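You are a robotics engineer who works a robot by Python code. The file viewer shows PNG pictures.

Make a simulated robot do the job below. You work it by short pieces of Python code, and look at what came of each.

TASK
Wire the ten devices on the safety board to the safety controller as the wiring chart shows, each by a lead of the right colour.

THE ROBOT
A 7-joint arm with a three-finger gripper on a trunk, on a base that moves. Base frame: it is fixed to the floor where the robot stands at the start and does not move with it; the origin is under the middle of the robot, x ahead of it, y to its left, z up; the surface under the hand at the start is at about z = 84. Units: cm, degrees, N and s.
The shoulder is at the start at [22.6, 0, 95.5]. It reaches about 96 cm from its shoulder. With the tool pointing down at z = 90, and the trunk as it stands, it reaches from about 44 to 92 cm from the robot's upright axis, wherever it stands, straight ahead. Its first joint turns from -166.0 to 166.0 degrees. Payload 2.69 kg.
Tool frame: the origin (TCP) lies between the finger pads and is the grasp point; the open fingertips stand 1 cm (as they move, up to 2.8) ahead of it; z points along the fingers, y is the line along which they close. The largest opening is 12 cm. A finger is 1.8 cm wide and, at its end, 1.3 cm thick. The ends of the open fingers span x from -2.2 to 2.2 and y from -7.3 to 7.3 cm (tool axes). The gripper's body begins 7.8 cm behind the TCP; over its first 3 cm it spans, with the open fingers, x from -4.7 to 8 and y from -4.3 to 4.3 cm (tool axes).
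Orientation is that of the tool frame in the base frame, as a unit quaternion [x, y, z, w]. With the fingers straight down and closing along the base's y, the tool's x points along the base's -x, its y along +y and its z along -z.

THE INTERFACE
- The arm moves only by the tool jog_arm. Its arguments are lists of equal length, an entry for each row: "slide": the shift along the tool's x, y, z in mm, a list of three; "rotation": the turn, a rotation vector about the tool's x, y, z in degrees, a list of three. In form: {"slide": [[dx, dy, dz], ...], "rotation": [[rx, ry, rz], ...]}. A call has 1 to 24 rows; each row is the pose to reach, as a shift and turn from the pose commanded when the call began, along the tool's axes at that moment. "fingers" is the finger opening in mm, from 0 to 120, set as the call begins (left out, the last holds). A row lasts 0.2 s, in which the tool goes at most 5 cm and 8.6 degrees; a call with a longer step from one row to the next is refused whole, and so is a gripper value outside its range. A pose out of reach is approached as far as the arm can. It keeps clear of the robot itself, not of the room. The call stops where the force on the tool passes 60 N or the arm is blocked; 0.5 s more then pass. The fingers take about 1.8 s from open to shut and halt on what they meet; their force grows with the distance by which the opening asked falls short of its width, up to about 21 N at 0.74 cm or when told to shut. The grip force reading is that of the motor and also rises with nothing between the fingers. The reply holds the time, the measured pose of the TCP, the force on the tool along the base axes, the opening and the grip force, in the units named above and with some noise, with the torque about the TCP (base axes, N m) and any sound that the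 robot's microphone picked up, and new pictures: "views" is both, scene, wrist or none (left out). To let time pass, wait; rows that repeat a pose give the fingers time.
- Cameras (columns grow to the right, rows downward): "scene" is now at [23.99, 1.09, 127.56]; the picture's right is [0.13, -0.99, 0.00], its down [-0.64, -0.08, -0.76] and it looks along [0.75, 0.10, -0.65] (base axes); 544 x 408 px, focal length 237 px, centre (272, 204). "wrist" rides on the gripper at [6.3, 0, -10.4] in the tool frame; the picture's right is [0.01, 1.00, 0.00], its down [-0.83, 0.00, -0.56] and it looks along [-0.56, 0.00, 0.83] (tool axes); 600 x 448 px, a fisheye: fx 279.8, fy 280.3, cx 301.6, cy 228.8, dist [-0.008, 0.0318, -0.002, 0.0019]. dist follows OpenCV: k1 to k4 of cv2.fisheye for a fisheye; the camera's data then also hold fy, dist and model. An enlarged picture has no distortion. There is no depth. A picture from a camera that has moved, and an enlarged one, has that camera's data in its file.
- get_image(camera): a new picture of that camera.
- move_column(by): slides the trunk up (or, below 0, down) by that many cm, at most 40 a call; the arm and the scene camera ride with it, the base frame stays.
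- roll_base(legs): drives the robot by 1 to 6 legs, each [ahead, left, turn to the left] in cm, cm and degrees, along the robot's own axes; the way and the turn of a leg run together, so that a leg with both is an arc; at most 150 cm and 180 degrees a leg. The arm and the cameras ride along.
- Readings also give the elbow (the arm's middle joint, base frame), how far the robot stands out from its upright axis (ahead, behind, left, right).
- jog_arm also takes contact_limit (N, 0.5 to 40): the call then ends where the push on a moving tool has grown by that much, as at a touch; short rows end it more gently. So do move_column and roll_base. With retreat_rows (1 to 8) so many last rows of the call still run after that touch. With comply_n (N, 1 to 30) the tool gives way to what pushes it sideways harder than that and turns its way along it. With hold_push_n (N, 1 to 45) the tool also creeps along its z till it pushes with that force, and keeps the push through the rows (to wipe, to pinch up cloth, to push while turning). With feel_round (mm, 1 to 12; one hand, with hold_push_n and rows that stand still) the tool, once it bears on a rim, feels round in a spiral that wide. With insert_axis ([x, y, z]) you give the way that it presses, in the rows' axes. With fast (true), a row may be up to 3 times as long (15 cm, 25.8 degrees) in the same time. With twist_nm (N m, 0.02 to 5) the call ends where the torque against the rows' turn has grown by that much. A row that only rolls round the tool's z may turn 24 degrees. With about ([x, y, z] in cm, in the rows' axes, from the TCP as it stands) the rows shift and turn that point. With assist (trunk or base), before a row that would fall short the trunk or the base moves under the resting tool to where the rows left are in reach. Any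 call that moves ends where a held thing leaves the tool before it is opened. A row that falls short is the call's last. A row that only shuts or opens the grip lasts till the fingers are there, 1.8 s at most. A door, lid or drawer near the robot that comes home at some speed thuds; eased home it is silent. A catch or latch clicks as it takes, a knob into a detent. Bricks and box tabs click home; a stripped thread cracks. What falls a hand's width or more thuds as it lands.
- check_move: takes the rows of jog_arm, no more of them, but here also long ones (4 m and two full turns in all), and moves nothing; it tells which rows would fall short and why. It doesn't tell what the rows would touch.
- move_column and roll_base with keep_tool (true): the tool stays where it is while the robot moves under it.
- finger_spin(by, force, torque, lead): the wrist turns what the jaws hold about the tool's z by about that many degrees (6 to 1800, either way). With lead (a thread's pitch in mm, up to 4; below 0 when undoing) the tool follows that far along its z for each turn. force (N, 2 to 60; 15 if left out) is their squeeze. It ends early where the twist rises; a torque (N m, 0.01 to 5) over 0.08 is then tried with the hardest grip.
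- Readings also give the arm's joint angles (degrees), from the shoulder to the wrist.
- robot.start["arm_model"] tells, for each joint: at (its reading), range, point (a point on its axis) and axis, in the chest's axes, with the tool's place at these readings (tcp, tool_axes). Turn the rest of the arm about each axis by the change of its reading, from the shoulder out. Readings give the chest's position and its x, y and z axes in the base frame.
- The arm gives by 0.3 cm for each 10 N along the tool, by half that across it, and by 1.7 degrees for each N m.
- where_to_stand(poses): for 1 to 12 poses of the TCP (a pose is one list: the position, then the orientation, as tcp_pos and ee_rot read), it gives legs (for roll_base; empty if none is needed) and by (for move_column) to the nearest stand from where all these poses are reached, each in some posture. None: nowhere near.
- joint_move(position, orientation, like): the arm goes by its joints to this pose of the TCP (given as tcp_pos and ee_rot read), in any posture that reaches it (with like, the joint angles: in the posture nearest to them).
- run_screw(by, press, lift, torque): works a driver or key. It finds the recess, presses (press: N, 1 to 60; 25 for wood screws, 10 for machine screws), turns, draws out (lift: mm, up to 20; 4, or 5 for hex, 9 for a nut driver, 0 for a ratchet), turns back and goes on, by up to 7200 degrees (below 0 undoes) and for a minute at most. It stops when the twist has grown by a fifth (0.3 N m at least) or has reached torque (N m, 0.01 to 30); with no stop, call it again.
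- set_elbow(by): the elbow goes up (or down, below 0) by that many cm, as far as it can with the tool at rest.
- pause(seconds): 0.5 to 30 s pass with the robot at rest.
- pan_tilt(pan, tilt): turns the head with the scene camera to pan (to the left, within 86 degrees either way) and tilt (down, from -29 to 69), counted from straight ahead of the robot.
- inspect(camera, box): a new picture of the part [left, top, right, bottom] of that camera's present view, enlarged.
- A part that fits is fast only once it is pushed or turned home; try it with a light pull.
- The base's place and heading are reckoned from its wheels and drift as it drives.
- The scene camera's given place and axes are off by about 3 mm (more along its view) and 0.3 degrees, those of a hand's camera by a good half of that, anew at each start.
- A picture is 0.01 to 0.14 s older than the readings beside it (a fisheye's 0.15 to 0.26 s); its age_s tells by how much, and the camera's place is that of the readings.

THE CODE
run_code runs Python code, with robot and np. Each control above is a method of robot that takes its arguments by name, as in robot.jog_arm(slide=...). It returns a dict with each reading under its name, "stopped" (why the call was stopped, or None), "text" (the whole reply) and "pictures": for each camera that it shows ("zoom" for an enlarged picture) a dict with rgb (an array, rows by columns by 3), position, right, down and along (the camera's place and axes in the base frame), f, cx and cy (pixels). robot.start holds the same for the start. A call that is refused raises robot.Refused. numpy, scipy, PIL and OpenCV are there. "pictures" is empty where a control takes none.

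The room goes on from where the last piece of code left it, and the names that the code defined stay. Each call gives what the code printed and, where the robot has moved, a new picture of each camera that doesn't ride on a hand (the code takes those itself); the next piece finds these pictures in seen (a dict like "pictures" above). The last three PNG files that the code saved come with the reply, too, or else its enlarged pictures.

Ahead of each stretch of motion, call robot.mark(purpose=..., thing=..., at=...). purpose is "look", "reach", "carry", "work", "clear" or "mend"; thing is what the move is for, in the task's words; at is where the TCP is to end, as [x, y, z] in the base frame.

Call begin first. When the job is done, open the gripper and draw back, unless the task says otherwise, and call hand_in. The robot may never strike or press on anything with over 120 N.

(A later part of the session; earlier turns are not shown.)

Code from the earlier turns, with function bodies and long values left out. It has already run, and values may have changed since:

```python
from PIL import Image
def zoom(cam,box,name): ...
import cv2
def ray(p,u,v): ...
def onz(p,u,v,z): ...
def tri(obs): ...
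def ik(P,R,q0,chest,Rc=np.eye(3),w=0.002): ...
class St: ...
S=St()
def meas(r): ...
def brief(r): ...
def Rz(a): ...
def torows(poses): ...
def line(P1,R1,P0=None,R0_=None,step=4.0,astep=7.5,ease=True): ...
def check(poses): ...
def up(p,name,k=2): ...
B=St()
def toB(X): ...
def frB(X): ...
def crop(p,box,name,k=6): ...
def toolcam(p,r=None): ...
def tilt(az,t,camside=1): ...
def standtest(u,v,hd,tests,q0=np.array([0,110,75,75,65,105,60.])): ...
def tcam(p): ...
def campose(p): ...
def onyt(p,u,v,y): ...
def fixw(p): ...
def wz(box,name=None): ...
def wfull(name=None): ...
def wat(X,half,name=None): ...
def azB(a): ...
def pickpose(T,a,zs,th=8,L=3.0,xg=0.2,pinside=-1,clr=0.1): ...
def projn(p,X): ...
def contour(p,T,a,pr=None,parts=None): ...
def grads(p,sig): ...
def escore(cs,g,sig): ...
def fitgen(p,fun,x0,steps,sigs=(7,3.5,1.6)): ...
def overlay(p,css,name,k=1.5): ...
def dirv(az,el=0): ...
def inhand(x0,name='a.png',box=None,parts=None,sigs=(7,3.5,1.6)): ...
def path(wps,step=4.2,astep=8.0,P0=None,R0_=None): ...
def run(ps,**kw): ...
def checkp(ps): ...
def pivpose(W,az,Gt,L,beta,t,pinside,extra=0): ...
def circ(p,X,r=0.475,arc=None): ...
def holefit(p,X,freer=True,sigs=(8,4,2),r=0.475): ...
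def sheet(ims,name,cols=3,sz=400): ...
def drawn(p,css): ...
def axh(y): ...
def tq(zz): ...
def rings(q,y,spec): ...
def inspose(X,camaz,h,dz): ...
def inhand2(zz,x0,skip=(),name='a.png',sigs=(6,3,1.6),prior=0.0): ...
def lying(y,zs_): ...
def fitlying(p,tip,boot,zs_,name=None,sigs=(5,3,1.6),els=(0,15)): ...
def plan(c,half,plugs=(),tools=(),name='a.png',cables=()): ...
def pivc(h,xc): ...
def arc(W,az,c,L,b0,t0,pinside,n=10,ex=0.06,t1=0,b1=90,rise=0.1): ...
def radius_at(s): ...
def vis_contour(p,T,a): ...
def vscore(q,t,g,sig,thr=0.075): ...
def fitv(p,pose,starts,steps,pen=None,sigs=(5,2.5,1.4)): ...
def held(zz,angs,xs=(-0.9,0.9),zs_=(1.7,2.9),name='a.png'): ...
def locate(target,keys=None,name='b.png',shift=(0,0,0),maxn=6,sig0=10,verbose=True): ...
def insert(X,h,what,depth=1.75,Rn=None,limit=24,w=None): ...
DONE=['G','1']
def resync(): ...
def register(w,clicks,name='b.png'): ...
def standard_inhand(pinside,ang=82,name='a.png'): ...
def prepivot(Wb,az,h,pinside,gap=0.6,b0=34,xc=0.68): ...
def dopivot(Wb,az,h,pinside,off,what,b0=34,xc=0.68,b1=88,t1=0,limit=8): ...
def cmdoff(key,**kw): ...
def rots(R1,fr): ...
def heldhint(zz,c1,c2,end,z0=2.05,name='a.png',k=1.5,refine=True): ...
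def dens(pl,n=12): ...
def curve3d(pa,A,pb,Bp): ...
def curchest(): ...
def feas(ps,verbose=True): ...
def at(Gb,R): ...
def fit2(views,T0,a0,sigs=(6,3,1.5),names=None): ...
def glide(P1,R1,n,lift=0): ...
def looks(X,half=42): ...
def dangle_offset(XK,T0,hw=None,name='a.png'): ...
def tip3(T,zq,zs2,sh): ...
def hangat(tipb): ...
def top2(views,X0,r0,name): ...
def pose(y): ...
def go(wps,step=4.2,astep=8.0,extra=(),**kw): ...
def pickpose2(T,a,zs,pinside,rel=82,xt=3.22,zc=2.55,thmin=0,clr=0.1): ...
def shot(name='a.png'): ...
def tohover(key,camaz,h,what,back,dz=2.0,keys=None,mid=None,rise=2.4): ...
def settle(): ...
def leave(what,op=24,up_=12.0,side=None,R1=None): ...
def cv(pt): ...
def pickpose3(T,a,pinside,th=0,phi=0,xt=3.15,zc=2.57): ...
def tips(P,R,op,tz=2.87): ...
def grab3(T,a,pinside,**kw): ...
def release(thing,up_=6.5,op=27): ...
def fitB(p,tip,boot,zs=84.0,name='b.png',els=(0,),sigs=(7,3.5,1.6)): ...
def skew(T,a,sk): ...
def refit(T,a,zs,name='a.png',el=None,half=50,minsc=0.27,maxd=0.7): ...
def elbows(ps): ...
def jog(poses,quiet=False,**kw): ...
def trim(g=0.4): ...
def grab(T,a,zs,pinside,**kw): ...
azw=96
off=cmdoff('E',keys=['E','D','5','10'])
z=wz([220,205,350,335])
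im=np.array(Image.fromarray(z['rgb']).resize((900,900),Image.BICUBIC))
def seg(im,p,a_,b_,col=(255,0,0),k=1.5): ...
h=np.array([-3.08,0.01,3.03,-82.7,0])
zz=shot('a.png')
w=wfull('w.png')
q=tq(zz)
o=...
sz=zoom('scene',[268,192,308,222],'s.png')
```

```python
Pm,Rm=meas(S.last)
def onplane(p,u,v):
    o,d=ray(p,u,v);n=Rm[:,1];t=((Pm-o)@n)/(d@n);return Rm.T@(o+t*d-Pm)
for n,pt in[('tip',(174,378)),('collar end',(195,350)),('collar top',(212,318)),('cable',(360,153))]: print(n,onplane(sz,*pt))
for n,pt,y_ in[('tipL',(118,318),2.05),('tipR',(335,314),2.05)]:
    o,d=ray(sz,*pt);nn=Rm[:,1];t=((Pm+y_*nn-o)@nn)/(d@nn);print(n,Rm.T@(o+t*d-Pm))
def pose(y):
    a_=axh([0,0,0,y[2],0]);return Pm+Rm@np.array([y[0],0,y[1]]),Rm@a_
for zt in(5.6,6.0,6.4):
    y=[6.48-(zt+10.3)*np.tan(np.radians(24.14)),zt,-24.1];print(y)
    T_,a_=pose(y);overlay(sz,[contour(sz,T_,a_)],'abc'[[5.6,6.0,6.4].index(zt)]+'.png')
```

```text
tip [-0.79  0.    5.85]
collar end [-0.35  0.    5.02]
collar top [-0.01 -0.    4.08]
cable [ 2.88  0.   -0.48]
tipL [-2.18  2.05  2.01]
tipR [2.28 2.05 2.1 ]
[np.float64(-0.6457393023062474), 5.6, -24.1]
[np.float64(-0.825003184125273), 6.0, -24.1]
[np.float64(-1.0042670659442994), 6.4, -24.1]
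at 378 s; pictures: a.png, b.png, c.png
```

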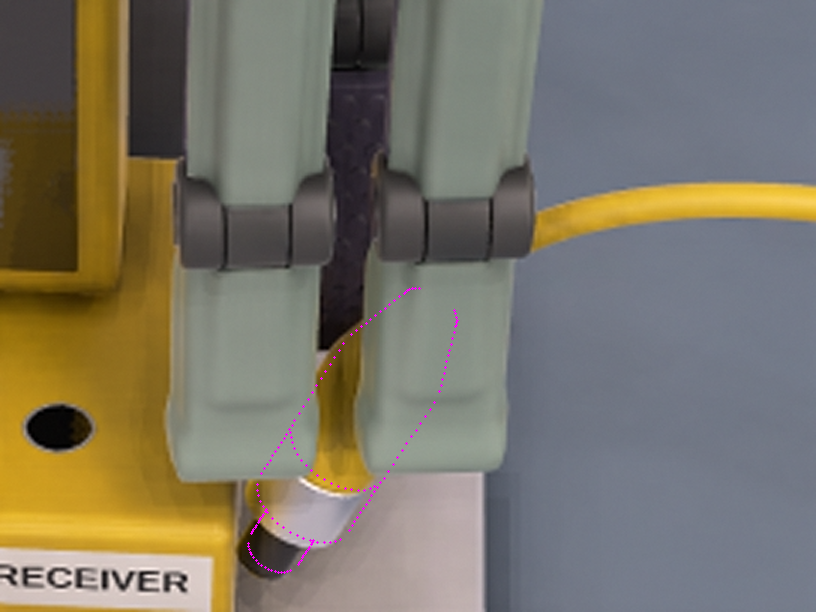

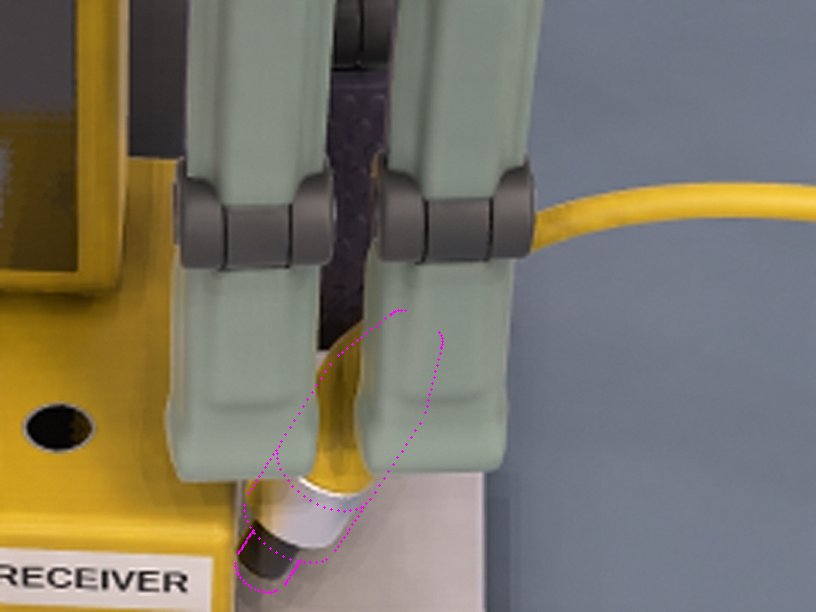

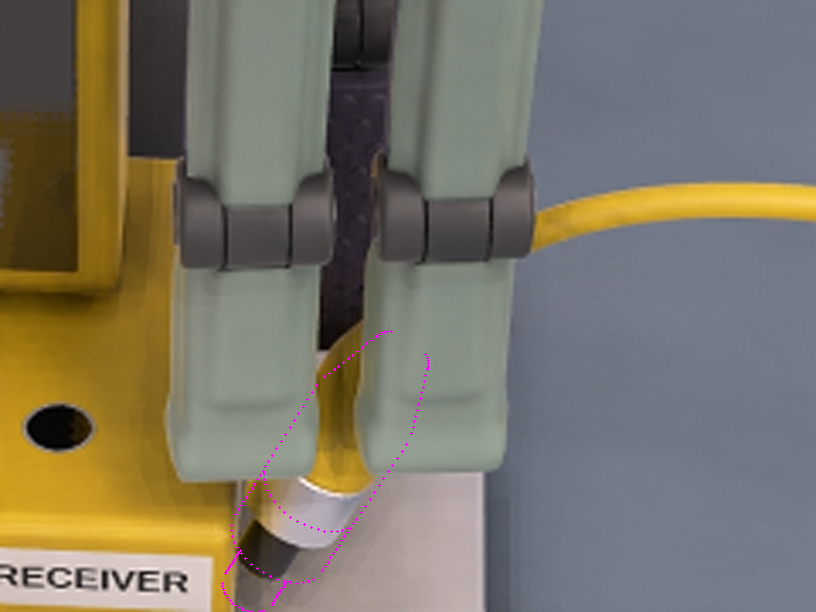

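```python
xb=-S.R[:,0];P0=S.P.copy()
ps=[(P0+d*xb+[0,0,0.3*np.sin(np.pi/2*d/1.15)],S.R) for d in(0.3,0.6,0.85,1.05,1.15)]
robot.mark(purpose='work',thing='yellow lead for E-9, first plug: stand it upright in the grip',at=ps[-1][0].tolist())
r=jog(ps,contact_limit=4.5)
settle();brief(S.last);zz=shot('a.png');sz=zoom('scene',[268,192,308,222],'s.png')
```

```text
t 379.6 stop None P [ 83.15 -14.83  92.47] err [ 0.    0.02 -0.04] rerr [-0.1  -0.56 -0.11] F [0.3, -1.1, 0.0] T [0.0, 0.02, 0.03] w 1.47 6.1 q [-55.0, 98.2, 78.9, 96.7, 80.7, 99.6, 36.6]
   > joints allow a turn about the tool's z of: [130.0, -210.0]
t 380.4 stop None P [ 83.15 -14.83  92.46] err [ 0.    0.02 -0.05] rerr [-0.1  -0.56 -0.11] F [0.2, -1.0, 0.5] T [-0.06, 0.03, -0.03] w 1.47 6.5 q [-55.0, 98.2, 78.9, 96.7, 80.8, 99.6, 36.6]
   > mean force: [-0.15, -1.16, 0.31]
at 380 s; pictures: scene, a.png, s.png
```

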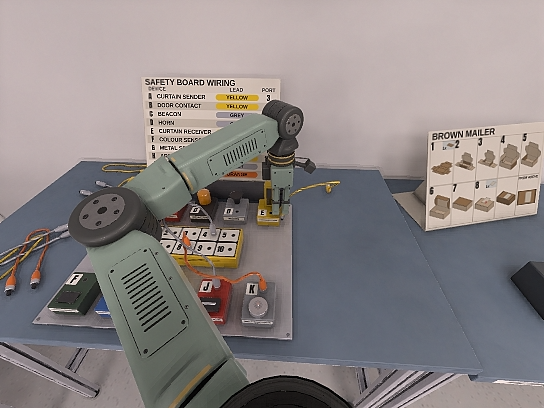

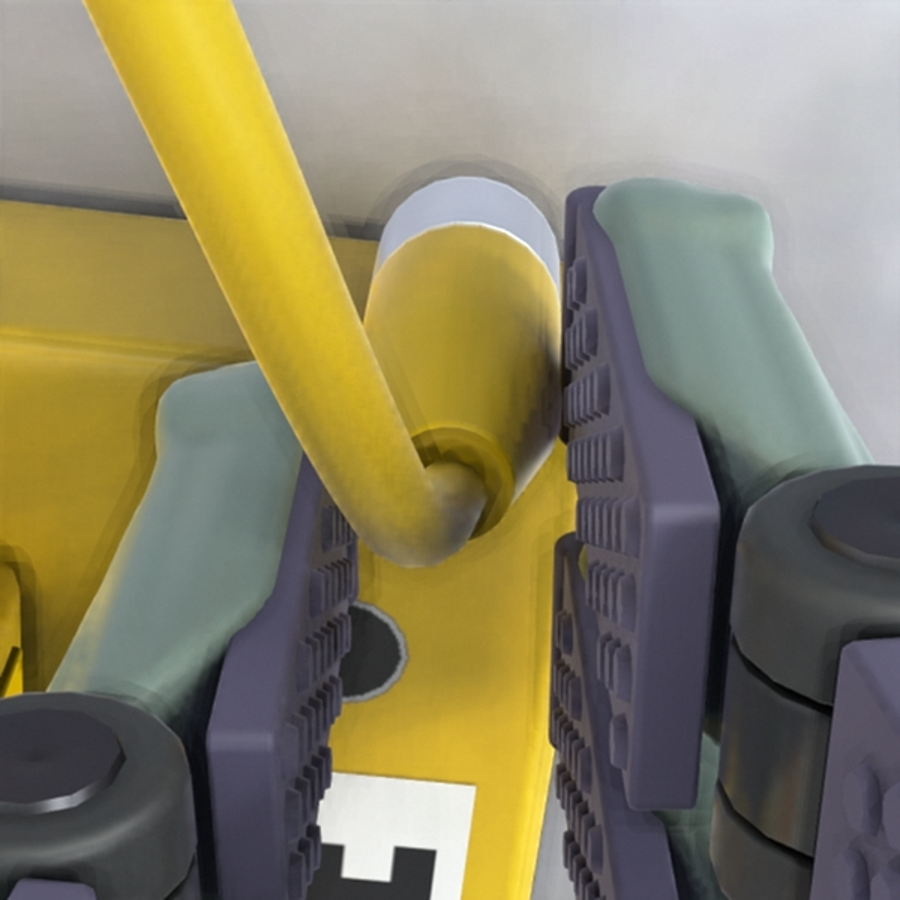

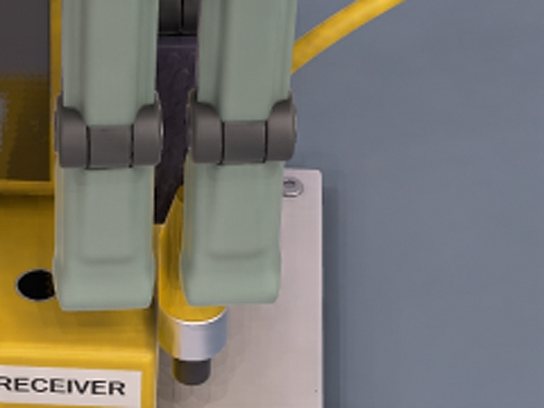

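```python
h=heldhint(zz,177,222,427,z0=3.0,name='c.png')
back=S.R[:,0].copy();back[2]=0
XE,zz=tohover('E',320,h,'yellow lead, first plug to device E',back,keys=['E','D','5','10'],rise=2.9,dz=1.8)
sz=zoom('scene',[245,170,315,222],'s.png');zz=shot('a.png')
```

```text
hint fit [ 0.89  0.02  2.99 -0.7   0.  ] [-0.23  0.3  -0.08 -0.05]
held: tip [0.78 0.14 6.26] angle [-0.08  2.22] G3 [0.78 0.02 3.26]
t 383.1 stop None P [ 83.8  -11.9   96.07] err [-0.04  0.09  0.01] rerr [-0.19 -0.32  0.54] F [0.3, 0.9, 0.7] T [-0.03, 0.04, 0.0] w 1.47 18.5 q [-58.5, 107.1, 81.4, 94.9, 74.5, 96.6, -3.0]
   > joints allow a turn about the tool's z of: [170.0, -170.0]
   E [0.03 0.3  0.  ] 0.461 0.37 True
   D [0.04 0.34 0.  ] 0.463 0.48 True
   5 [0.03 0.23 0.  ] 0.461 0.52 True
   10 [0.06 0.22 0.  ] 0.468 0.48 True
offset of E [ 0.03  0.3  -0.  ] from ['E', 'D', '5', '10']
at 384 s; pictures: scene, w.png, s.png, a.png
```

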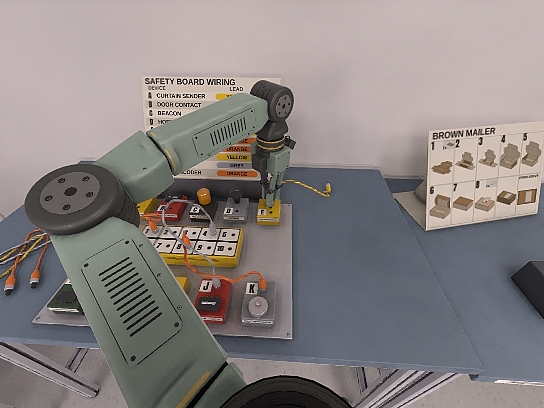

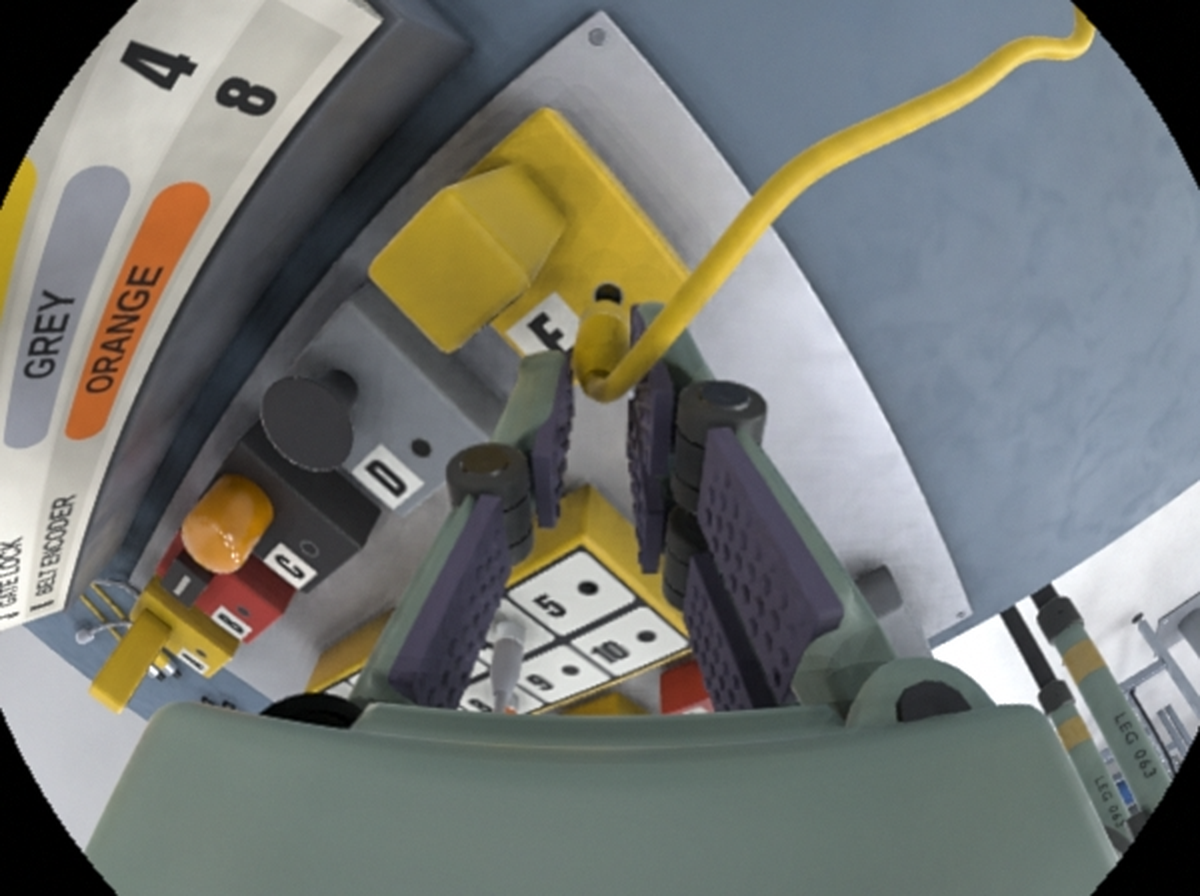

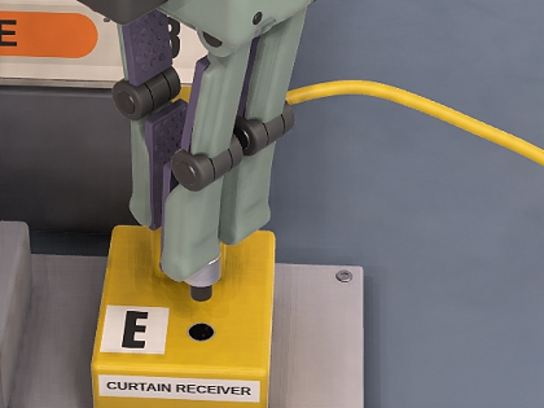

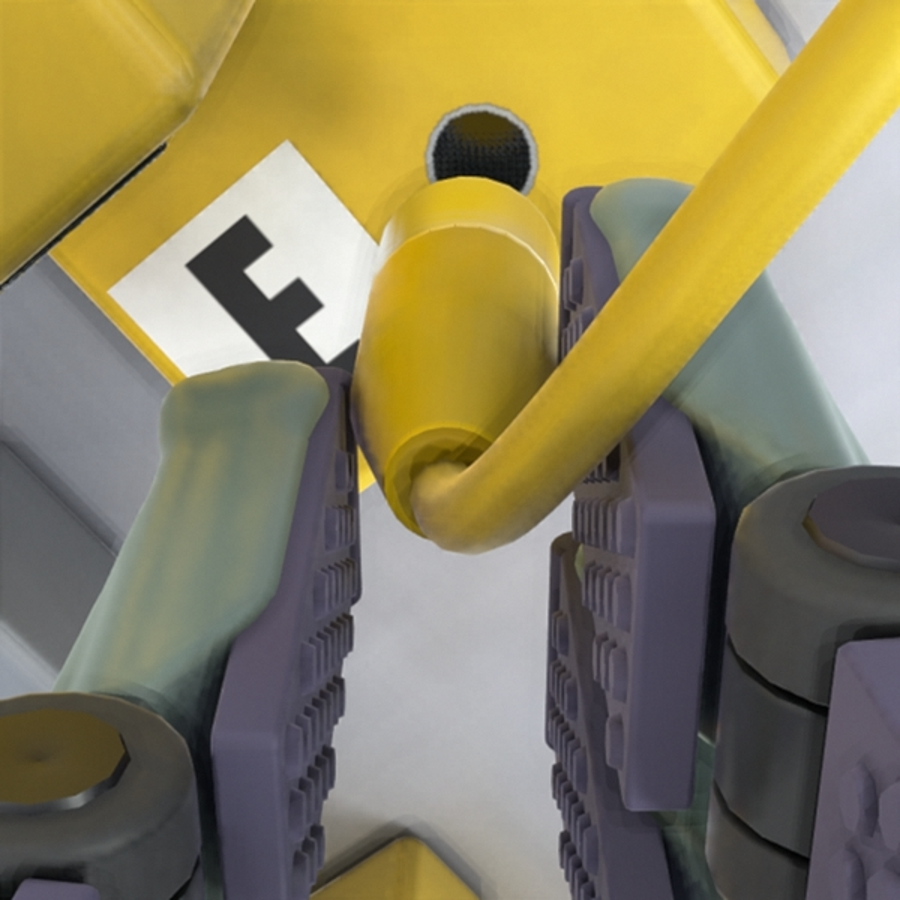

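```python
h=heldhint(zz,177,224,427,z0=3.0,name='c.png')
w=wfull();Pm,Rm=w['P'],w['R']
dpx=np.array([201.5,331.5])-projn(sz,np.array([XE]))[0];print('scene offset px',dpx)
best=[]
for dz in np.arange(-0.5,0.41,0.1):
    ray_=(h[:3]-np.array([6.48,0,-10.3]));ray_/=ray_[2];t=h[:3]+dz*ray_
    c=projn(sz,np.array([Pm+Rm@t]))[0]+dpx;print(round(dz,1),t,c)
T_=Pm+Rm@h[:3];a_=Rm@axh(h)
cs=contour(sz,T_,a_);overlay(sz,[{k:v+dpx for k,v in cs.items()}],'b.png')
```

```text
hint fit [ 0.88  0.02  3.01 -0.74  0.  ] [ 0.38 -0.5   0.13  0.08]
held: tip [0.83 0.1  6.2 ] angle [1.2  1.04] G3 [0.77 0.05 3.21]
scene offset px [ 5.59 -3.11]
-0.5 [1.  0.1 5.7] [206.36 275.23]
-0.4 [0.97 0.1  5.8 ] [205.68 277.67]
-0.3 [0.93 0.1  5.9 ] [204.99 280.1 ]
-0.2 [0.9 0.1 6. ] [204.31 282.52]
-0.1 [0.87 0.1  6.1 ] [203.62 284.95]
-0.0 [0.83 0.1  6.2 ] [202.94 287.37]
0.1 [0.8 0.1 6.3] [202.26 289.78]
0.2 [0.76 0.1  6.4 ] [201.58 292.2 ]
0.3 [0.73 0.1  6.5 ] [200.9 294.6]
0.4 [0.69 0.11 6.6 ] [200.22 297.01]
at 384 s; pictures: c.png, b.png
```

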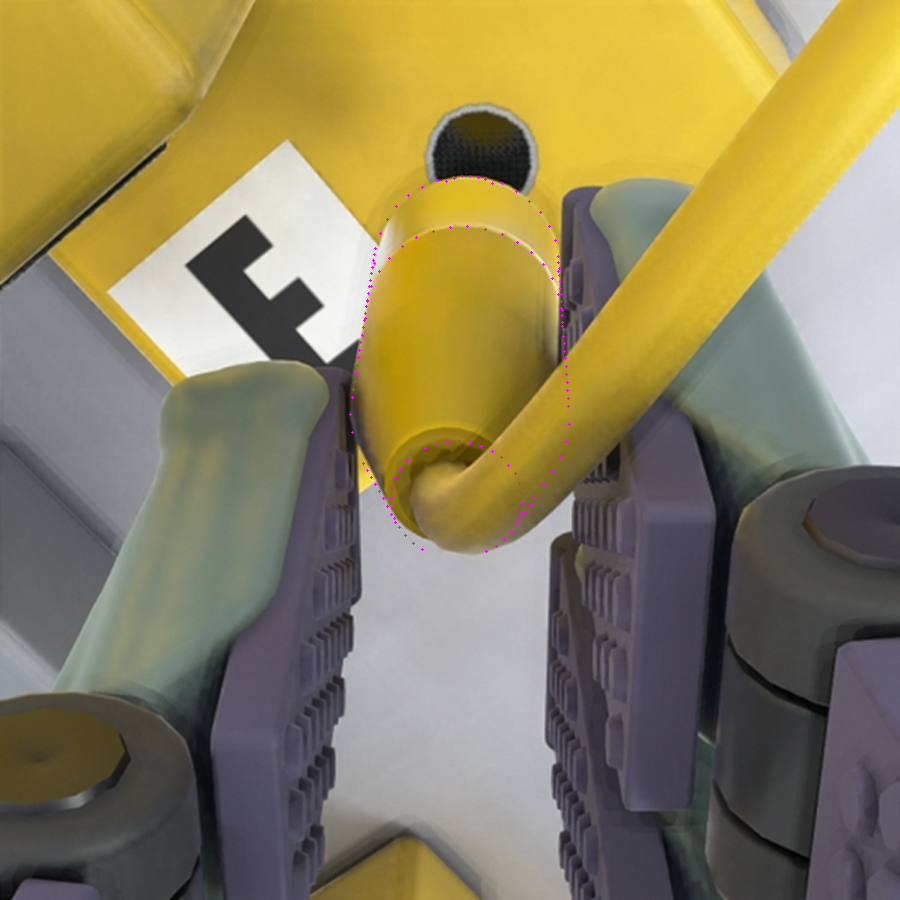

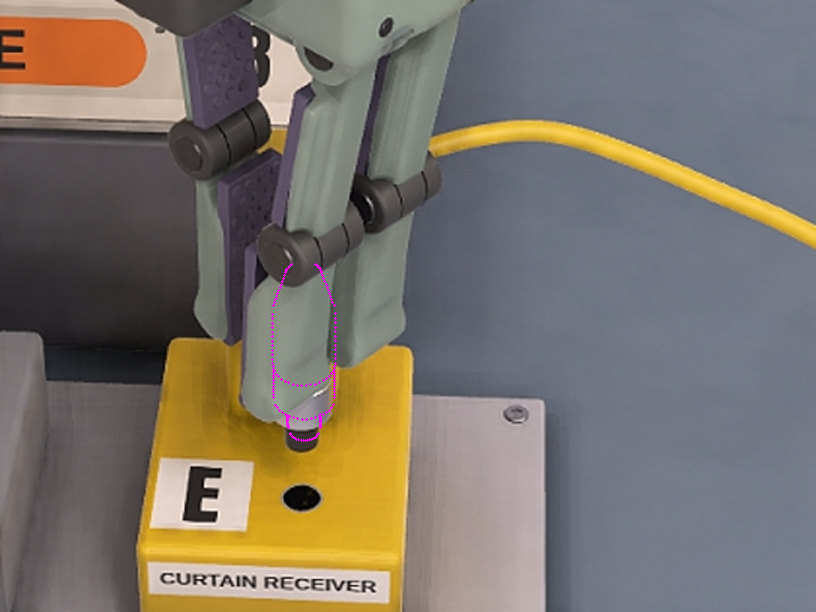

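```python
h=np.array([0.77,0.13,6.33,-0.2,1.8])
r,snap=insert(XE,h,'yellow lead, first plug into device E',Rn=inspose(XE,320,h,0)[1],depth=2.0,limit=28)
settle();brief(S.last);zz=shot('a.png');w=wfull('w.png')
```

```text
hole minus tip [-0.08  0.03 -1.98]
t 386.0 stop None P [ 83.79 -12.03  92.9 ] err [-0.   -0.13  0.82] rerr [-0.23 -0.62  0.18] F [-0.7, 0.0, 12.9] T [-0.08, -0.05, -0.01] w 1.47 18.4 q [-59.1, 104.6, 83.7, 97.3, 77.0, 93.6, -3.9]
   > joints allow a turn about the tool's z of: [170.0, -170.0]
   > heard: snap
depth 1.18 SNAP
t 386.9 stop None P [ 83.79 -12.03  92.9 ] err [-0.   -0.13  0.82] rerr [-0.23 -0.62  0.29] F [0.1, -0.2, 13.2] T [-0.07, -0.07, 0.0] w 1.47 18.4 q [-59.1, 104.6, 83.7, 97.3, 77.0, 93.6, -3.9]
   > mean force: [0.0, -0.72, 13.31]
at 388 s; pictures: scene, a.png, w.png
```

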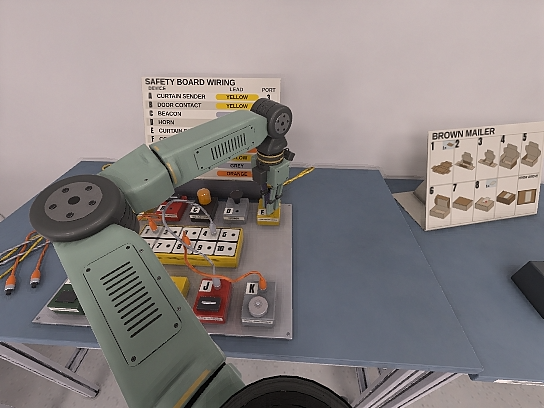

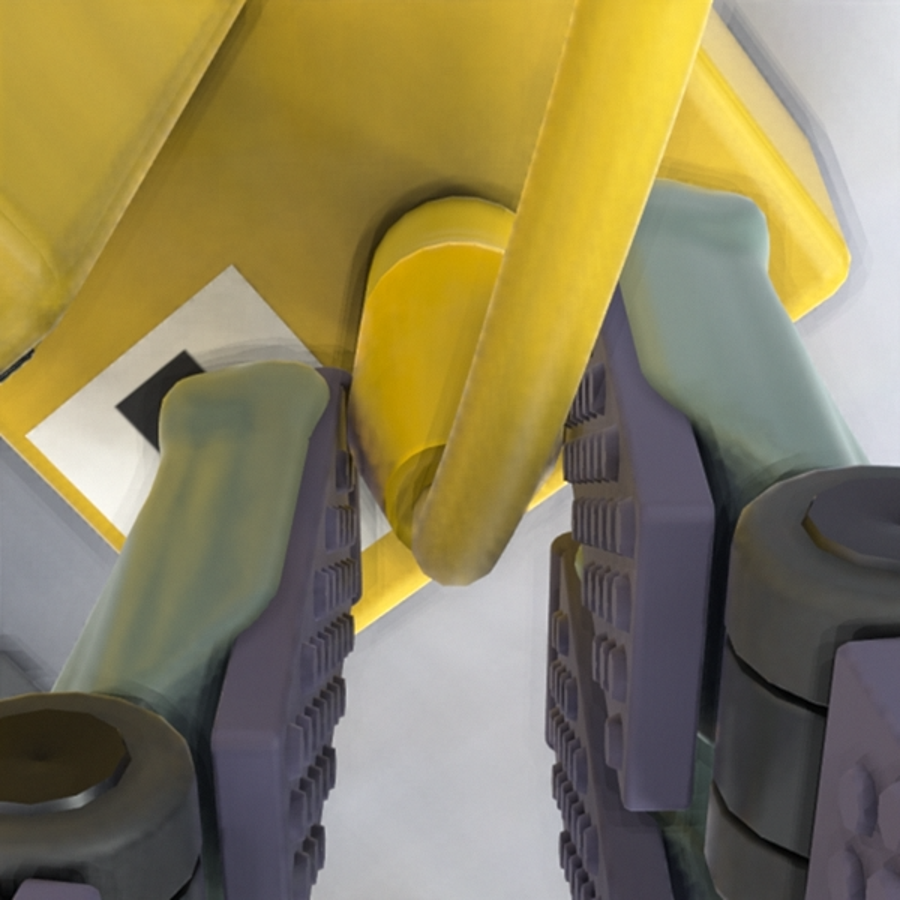

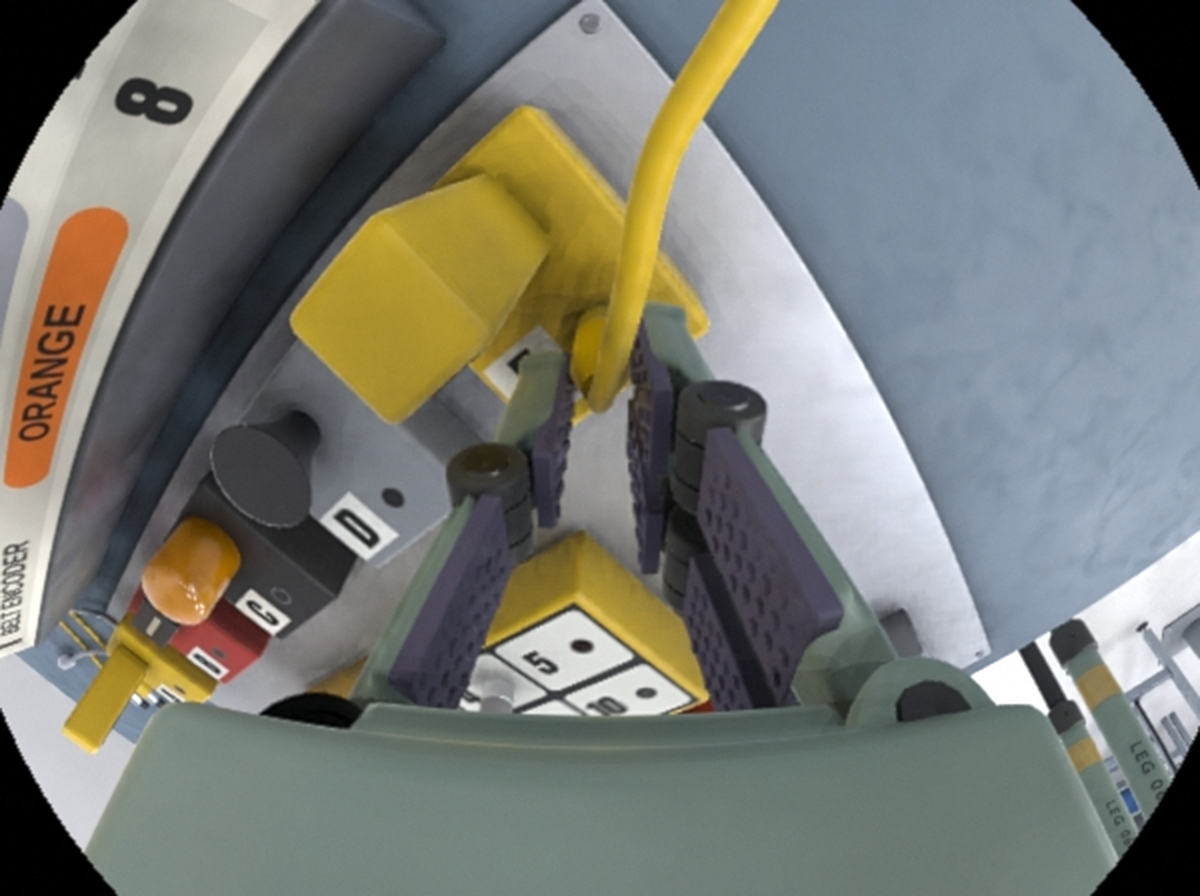

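```python
DONE.append('E')
sz=zoom('scene',[260,140,360,215],'s.png')
```

```text
at 388 s; pictures: s.png
```

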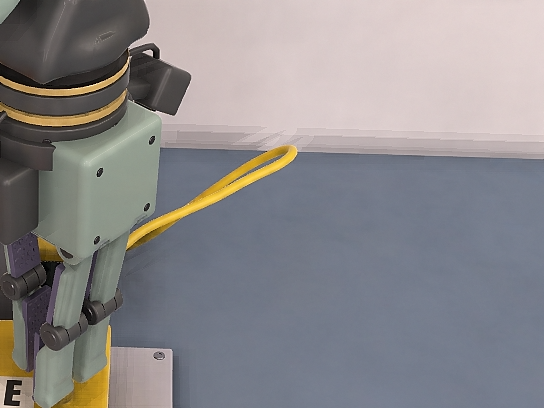

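```python
release('yellow lead at E',9,22)
P0=S.P.copy();xb=B.R@dirv(320)
wps=[(P0+[0,0,2.0]-0.6*xb,S.R),(P0+[0,0,9.5]-1.5*xb+B.R@[-0.5,-1,0],tilt(320,2,1))]
r=go(wps,step=3.5)
settle();w=wfull('w.png');sz=zoom('scene',[250,150,350,225],'s.png')
```

```text
t 389.6 stop None P [ 82.   -11.59 102.5 ] err [-0.16  0.05  0.05] rerr [ 0.08 -0.26  0.14] F [0.3, 0.1, 0.4] T [0.02, 0.02, -0.01] w 2.19 0.1 q [-58.1, 112.0, 77.1, 90.6, 67.6, 103.7, -1.8]
   > joints allow a turn about the tool's z of: [170.0, -170.0]
at 390 s; pictures: scene, w.png, s.png
```

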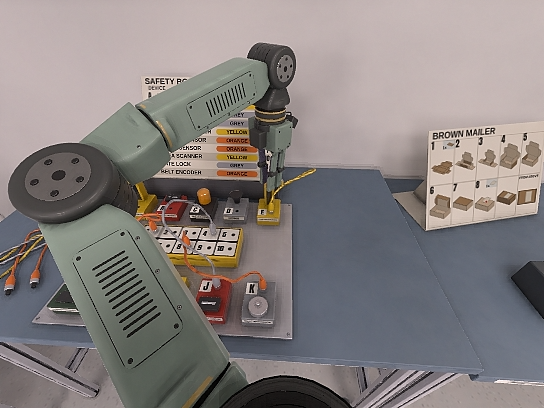

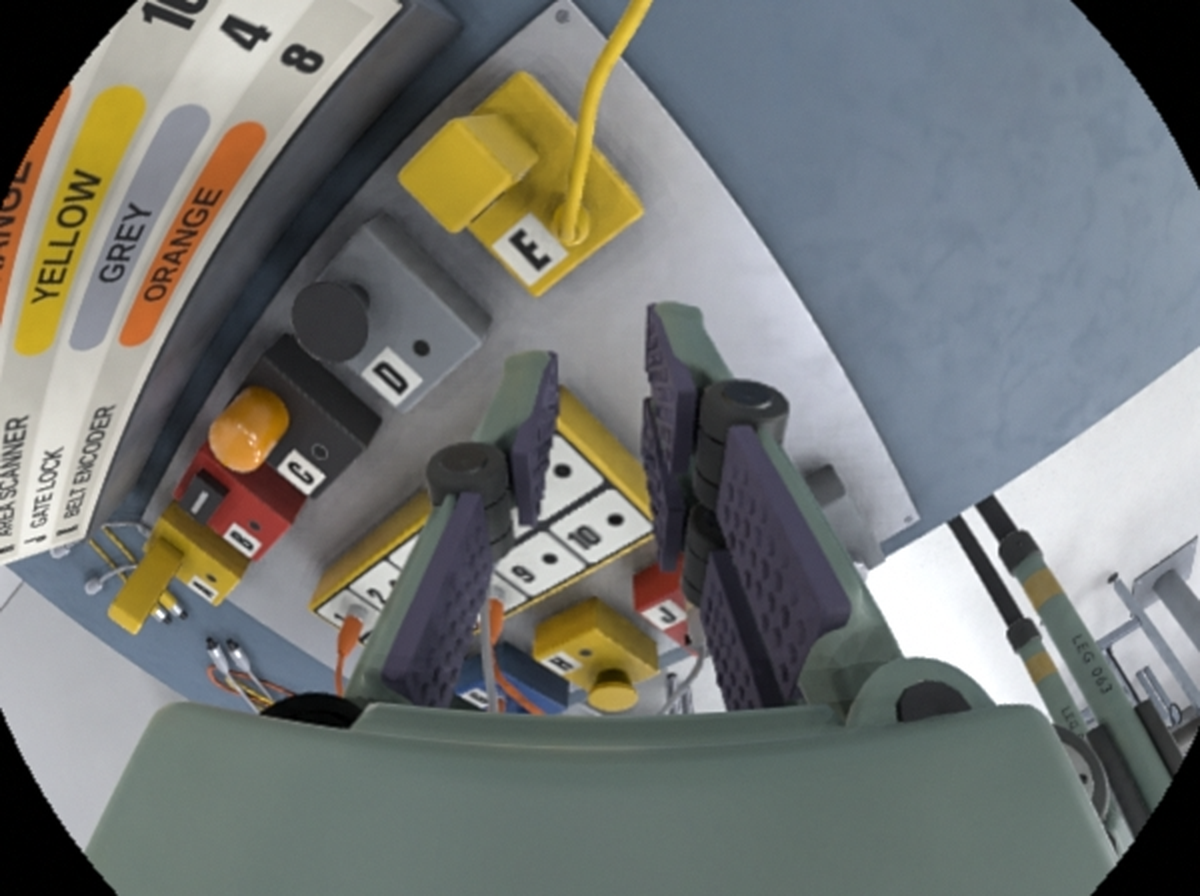

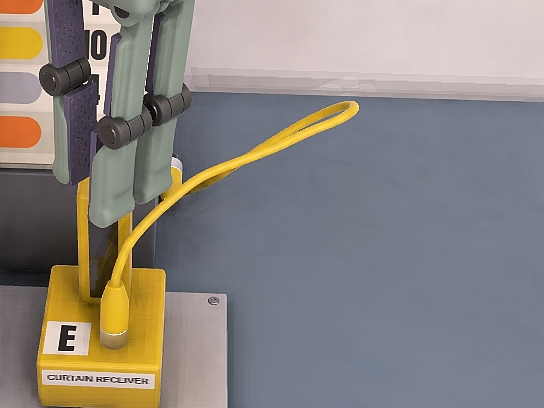

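```python
sz2=zoom('scene',[268,160,324,202],'s.png')
for pt in[(178,158),(176,172),(178,190),(186,192),(158,205),(158,165)]: print(pt,toB(onz(sz,*pt,84.75)),toB(onz(sz,*pt,84.0)))
A=np.array([(575,200),(583,140),(595,80),(615,40),(640,5)])/2
Bp=np.array([(115,280),(125,250),(145,222),(175,198),(210,175),(250,157),(300,135),(340,119),(357,107)])
C=curve3d(w,A,sz,Bp)
for zq in (86,88,90,92,94): print(zq,toB(onz(sz,357,107,zq)))
```

```text
(178, 158) [ 34.76 -22.56  84.75] [ 35.85 -22.55  84.  ]
(176, 172) [ 33.09 -22.46  84.75] [ 34.16 -22.45  84.  ]
(178, 190) [ 31.03 -22.63  84.75] [ 32.06 -22.63  84.  ]
(186, 192) [ 30.83 -23.17  84.75] [ 31.86 -23.18  84.  ]
(158, 205) [ 29.29 -21.36  84.75] [ 30.3  -21.34  84.  ]
(158, 165) [ 33.85 -21.21  84.75] [ 34.93 -21.19  84.  ]
[287.5 100. ] [142. 227.] [ 13.57 -20.84  95.02] 0.0
[291.5  70. ] [172. 200.] [ 14.89 -22.34  95.8 ] 0.05
[297.5  40. ] [198. 183.] [ 16.04 -23.7   96.12] 0.05
[307.5  20. ] [220. 170.] [ 16.55 -24.81  96.58] 0.07
[320.    2.5] [243. 160.] [ 16.86 -25.94  97.06] 0.04
86 [ 39.97 -35.07  86.  ]
88 [ 36.78 -34.56  88.  ]
90 [ 33.59 -34.06  90.  ]
92 [ 30.39 -33.55  92.  ]
94 [ 27.2  -33.05  94.  ]
at 390 s; pictures: s.png
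```

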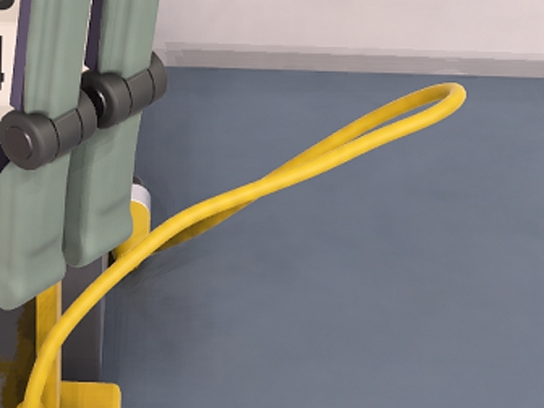

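```python
trim()
R1=tilt(372,-6,1);P1=frB([20.5,-32,104.0])
wps=[(S.P+B.R@[3,-6,2.0],tilt(340,-3,1)),(P1,R1)]
ps=path(wps);print(checkp(ps));feas(ps[::2])
robot.mark(purpose='reach',thing='yellow lead from E: its cable, to draw the loose plug off the chart stand',at=frB([21,-32,98]).tolist())
r=go(wps,fingers=40);settle();w=wfull('w.png');sz=zoom('scene',[262,155,342,215],'s.png')
```

```text
every row is in reach
[ 10.4  -20.26 102.98] [-57. 113.  77.  90.  67. 103.  -6.] 0.0
[ 12.66 -24.61 104.43] [-51. 115.  79.  86.  66.  99. -22.] 0.0
[ 15.6  -28.27 104.42] [-44. 117.  83.  80.  67.  97. -37.] 0.0
[ 19.43 -31.34 104.14] [-35. 117.  88.  71.  70.  97. -50.] 0.0
t 392.2 stop None P [ 90.28 -26.21 104.12] err [0.13 0.02 0.12] rerr [0.24 0.04 0.31] F [-0.3, 1.0, -0.6] T [-0.02, 0.0, 0.01] w 4.0 0.1 q [-32.0, 115.4, 87.4, 66.9, 72.3, 98.5, -53.5]
   > joints allow a turn about the tool's z of: [220.0, -120.0]
at 393 s; pictures: scene, w.png, s.png
```

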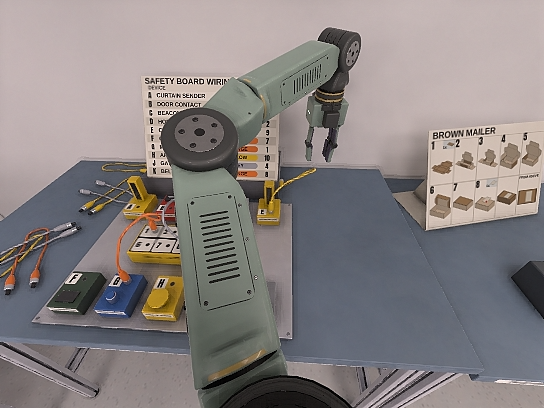

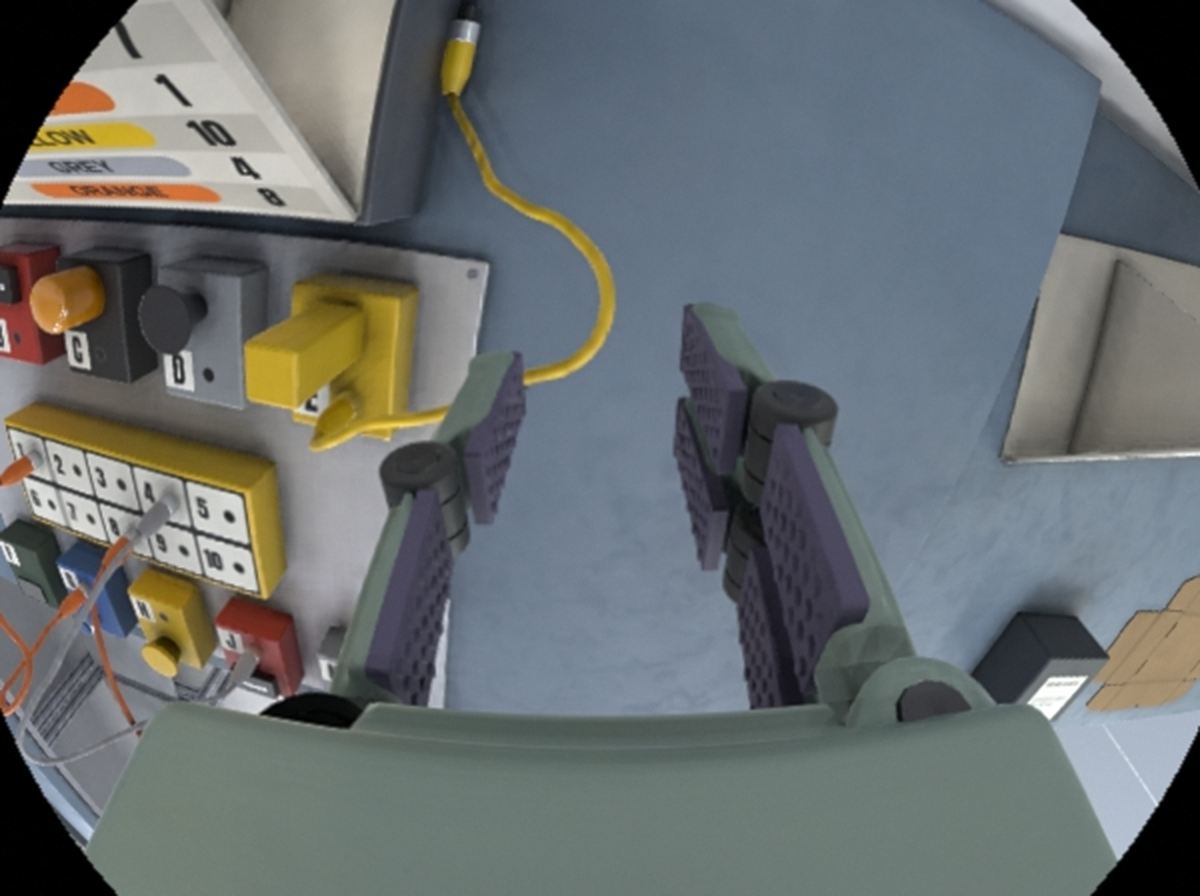

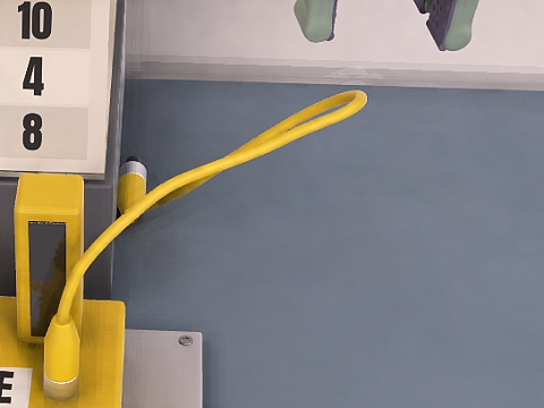

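```python
A=np.array([(530,378),(570,368),(598,340),(608,300)])/2
Bp=np.array([(200,172),(250,155),(300,133),(340,116),(358,106),(364,96)])
C1=curve3d(w,A,sz,Bp)
A=np.array([(602,265),(580,235),(550,215),(520,203),(492,182),(475,145),(460,112)])/2
Bp=np.array([(364,96),(355,94),(330,102),(300,117),(260,140),(230,160),(190,185),(160,202),(135,212)])
C2=curve3d(w,A,sz,Bp)
C=np.r_[C1,C2];print(np.cumsum(np.linalg.norm(np.diff(C,axis=0),axis=1)))
```

```text
[265. 189.] [317. 126.] [ 19.29 -29.92  97.51] 0.05
[285. 184.] [344. 114.] [ 19.98 -31.14  97.73] 0.0
[299. 170.] [358. 105.] [ 21.04 -31.84  97.5 ] 0.01
[304. 150.] [355. 108.] [ 22.23 -31.9   96.61] 0.02
[301.  132.5] [342.  98.] [ 23.32 -31.46  96.4 ] 0.02
[290.  117.5] [318. 108.] [ 24.06 -30.51  95.36] 0.04
[275.  107.5] [287. 125.] [ 24.47 -29.24  94.16] 0.05
[260.  101.5] [258. 142.] [ 24.65 -27.96  93.06] 0.02
[246.  91.] [220. 166.] [ 25.24 -26.35  91.2 ] 0.01
[237.5  72.5] [185. 188.] [ 26.78 -24.78  88.79] 0.01
[230.  56.] [150. 206.] [ 28.45 -23.1   86.37] 0.03
[ 1.42  2.71  4.2   5.39  6.99  8.78 10.48 13.01 16.27 19.65]
at 393 s; pictures: none, as the robot has not moved
```

```python
G=frB([23.2,-31.45,96.3]);R1=tilt(394,-3,1);P1=G-R1@[0,0,1.6]
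ps=path([(P1+[0,0,2.8],R1),(P1,R1)],step=3);print(checkp(ps))
robot.mark(purpose='reach',thing='yellow lead from E: its cable',at=P1.tolist())
r=jog(ps,fingers=26,quiet=True);r=jog([(P1,R1)],fingers=2);settle();w=wfull('w.png')
wps=[(frB([20.5,-36,95.5]),tilt(360,-2,1)),(frB([13,-37,92.5]),tilt(315,0,1)),(frB([5.5,-34.3,90.5]),tilt(280,0,1))]
for P_,R_ in wps: print(np.linalg.norm(P_+R_@[-2.2,0,1.0]-frB([12.4,-19.55,92.5])))
print(checkp(path(wps)),elbows(path(wps)))
```

```text
every row is in reach
t 395.0 stop None P [ 92.8  -26.22  97.98] err [-0.03 -0.01  0.08] rerr [ 0.21 -0.12  0.37] F [-0.2, 0.7, -0.7] T [0.02, -0.01, -0.04] w 0.39 20.9 q [-28.3, 110.9, 93.3, 61.3, 73.2, 96.3, -71.9]
   > mean force: [-0.29, -0.18, 0.07]
   > joints allow a turn about the tool's z of: [240.0, -100.0]
17.593821769389177
15.954437609585753
14.844879100332061
every row is in reach [-11.77  -2.67 110.83]
at 396 s; pictures: scene, w.png
```

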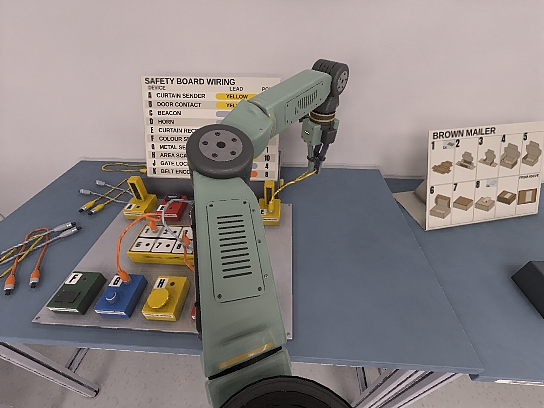

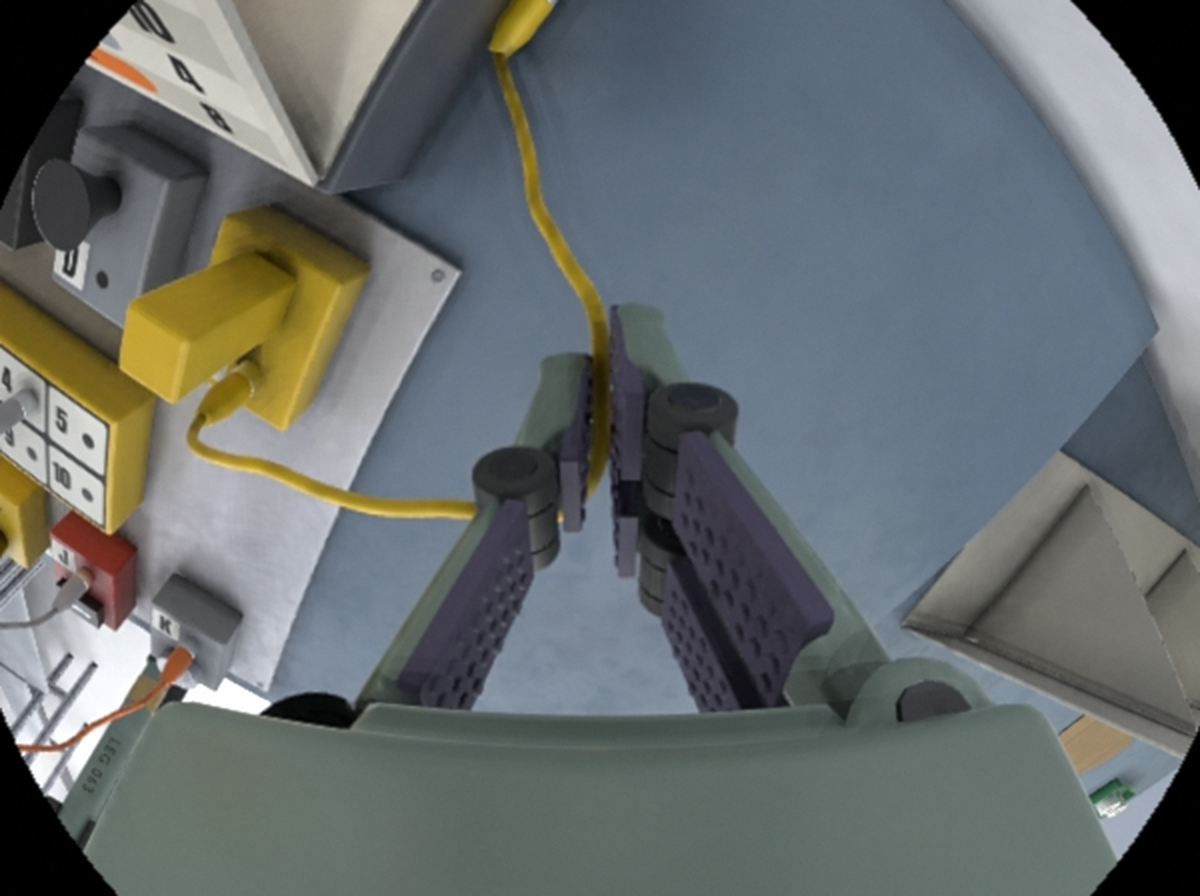

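```python
wps=[(frB([20.0,-33.8,96.3]),tilt(360,-2,1)),(frB([13,-36.0,93.0]),tilt(315,0,1)),(frB([5.5,-34.3,90.5]),tilt(275,0,1))]
ps=path(wps,step=3.2);print([round(np.linalg.norm(P_+R_@[-2.2,0,1.0]-frB([12.4,-19.55,92.5])),1) for P_,R_ in ps])
robot.mark(purpose='carry',thing='yellow lead from E: draw its loose plug onto the open table',at=wps[-1][0].tolist())
r=go(wps,step=3.2);settle();w=wfull('w.png');sz=zoom('scene',[255,165,395,270],'s.png')
```

```text
[np.float64(16.4), np.float64(16.2), np.float64(16.0), np.float64(15.7), np.float64(15.4), np.float64(15.2), np.float64(14.9), np.float64(14.8), np.float64(14.8), np.float64(14.9), np.float64(15.0), np.float64(14.9), np.float64(14.8), np.float64(14.7), np.float64(14.7), np.float64(14.7)]
t 399.1 stop None P [ 75.1  -25.86  90.52] err [ 0.12 -0.06  0.02] rerr [-0.26 -0.39 -0.08] F [0.9, -0.6, 0.5] T [-0.05, 0.02, 0.03] w 0.39 20.9 q [-46.4, 101.6, 82.3, 107.9, 76.9, 93.4, 18.2]
   > joints allow a turn about the tool's z of: [150.0, -190.0]
at 400 s; pictures: scene, w.png, s.png
```

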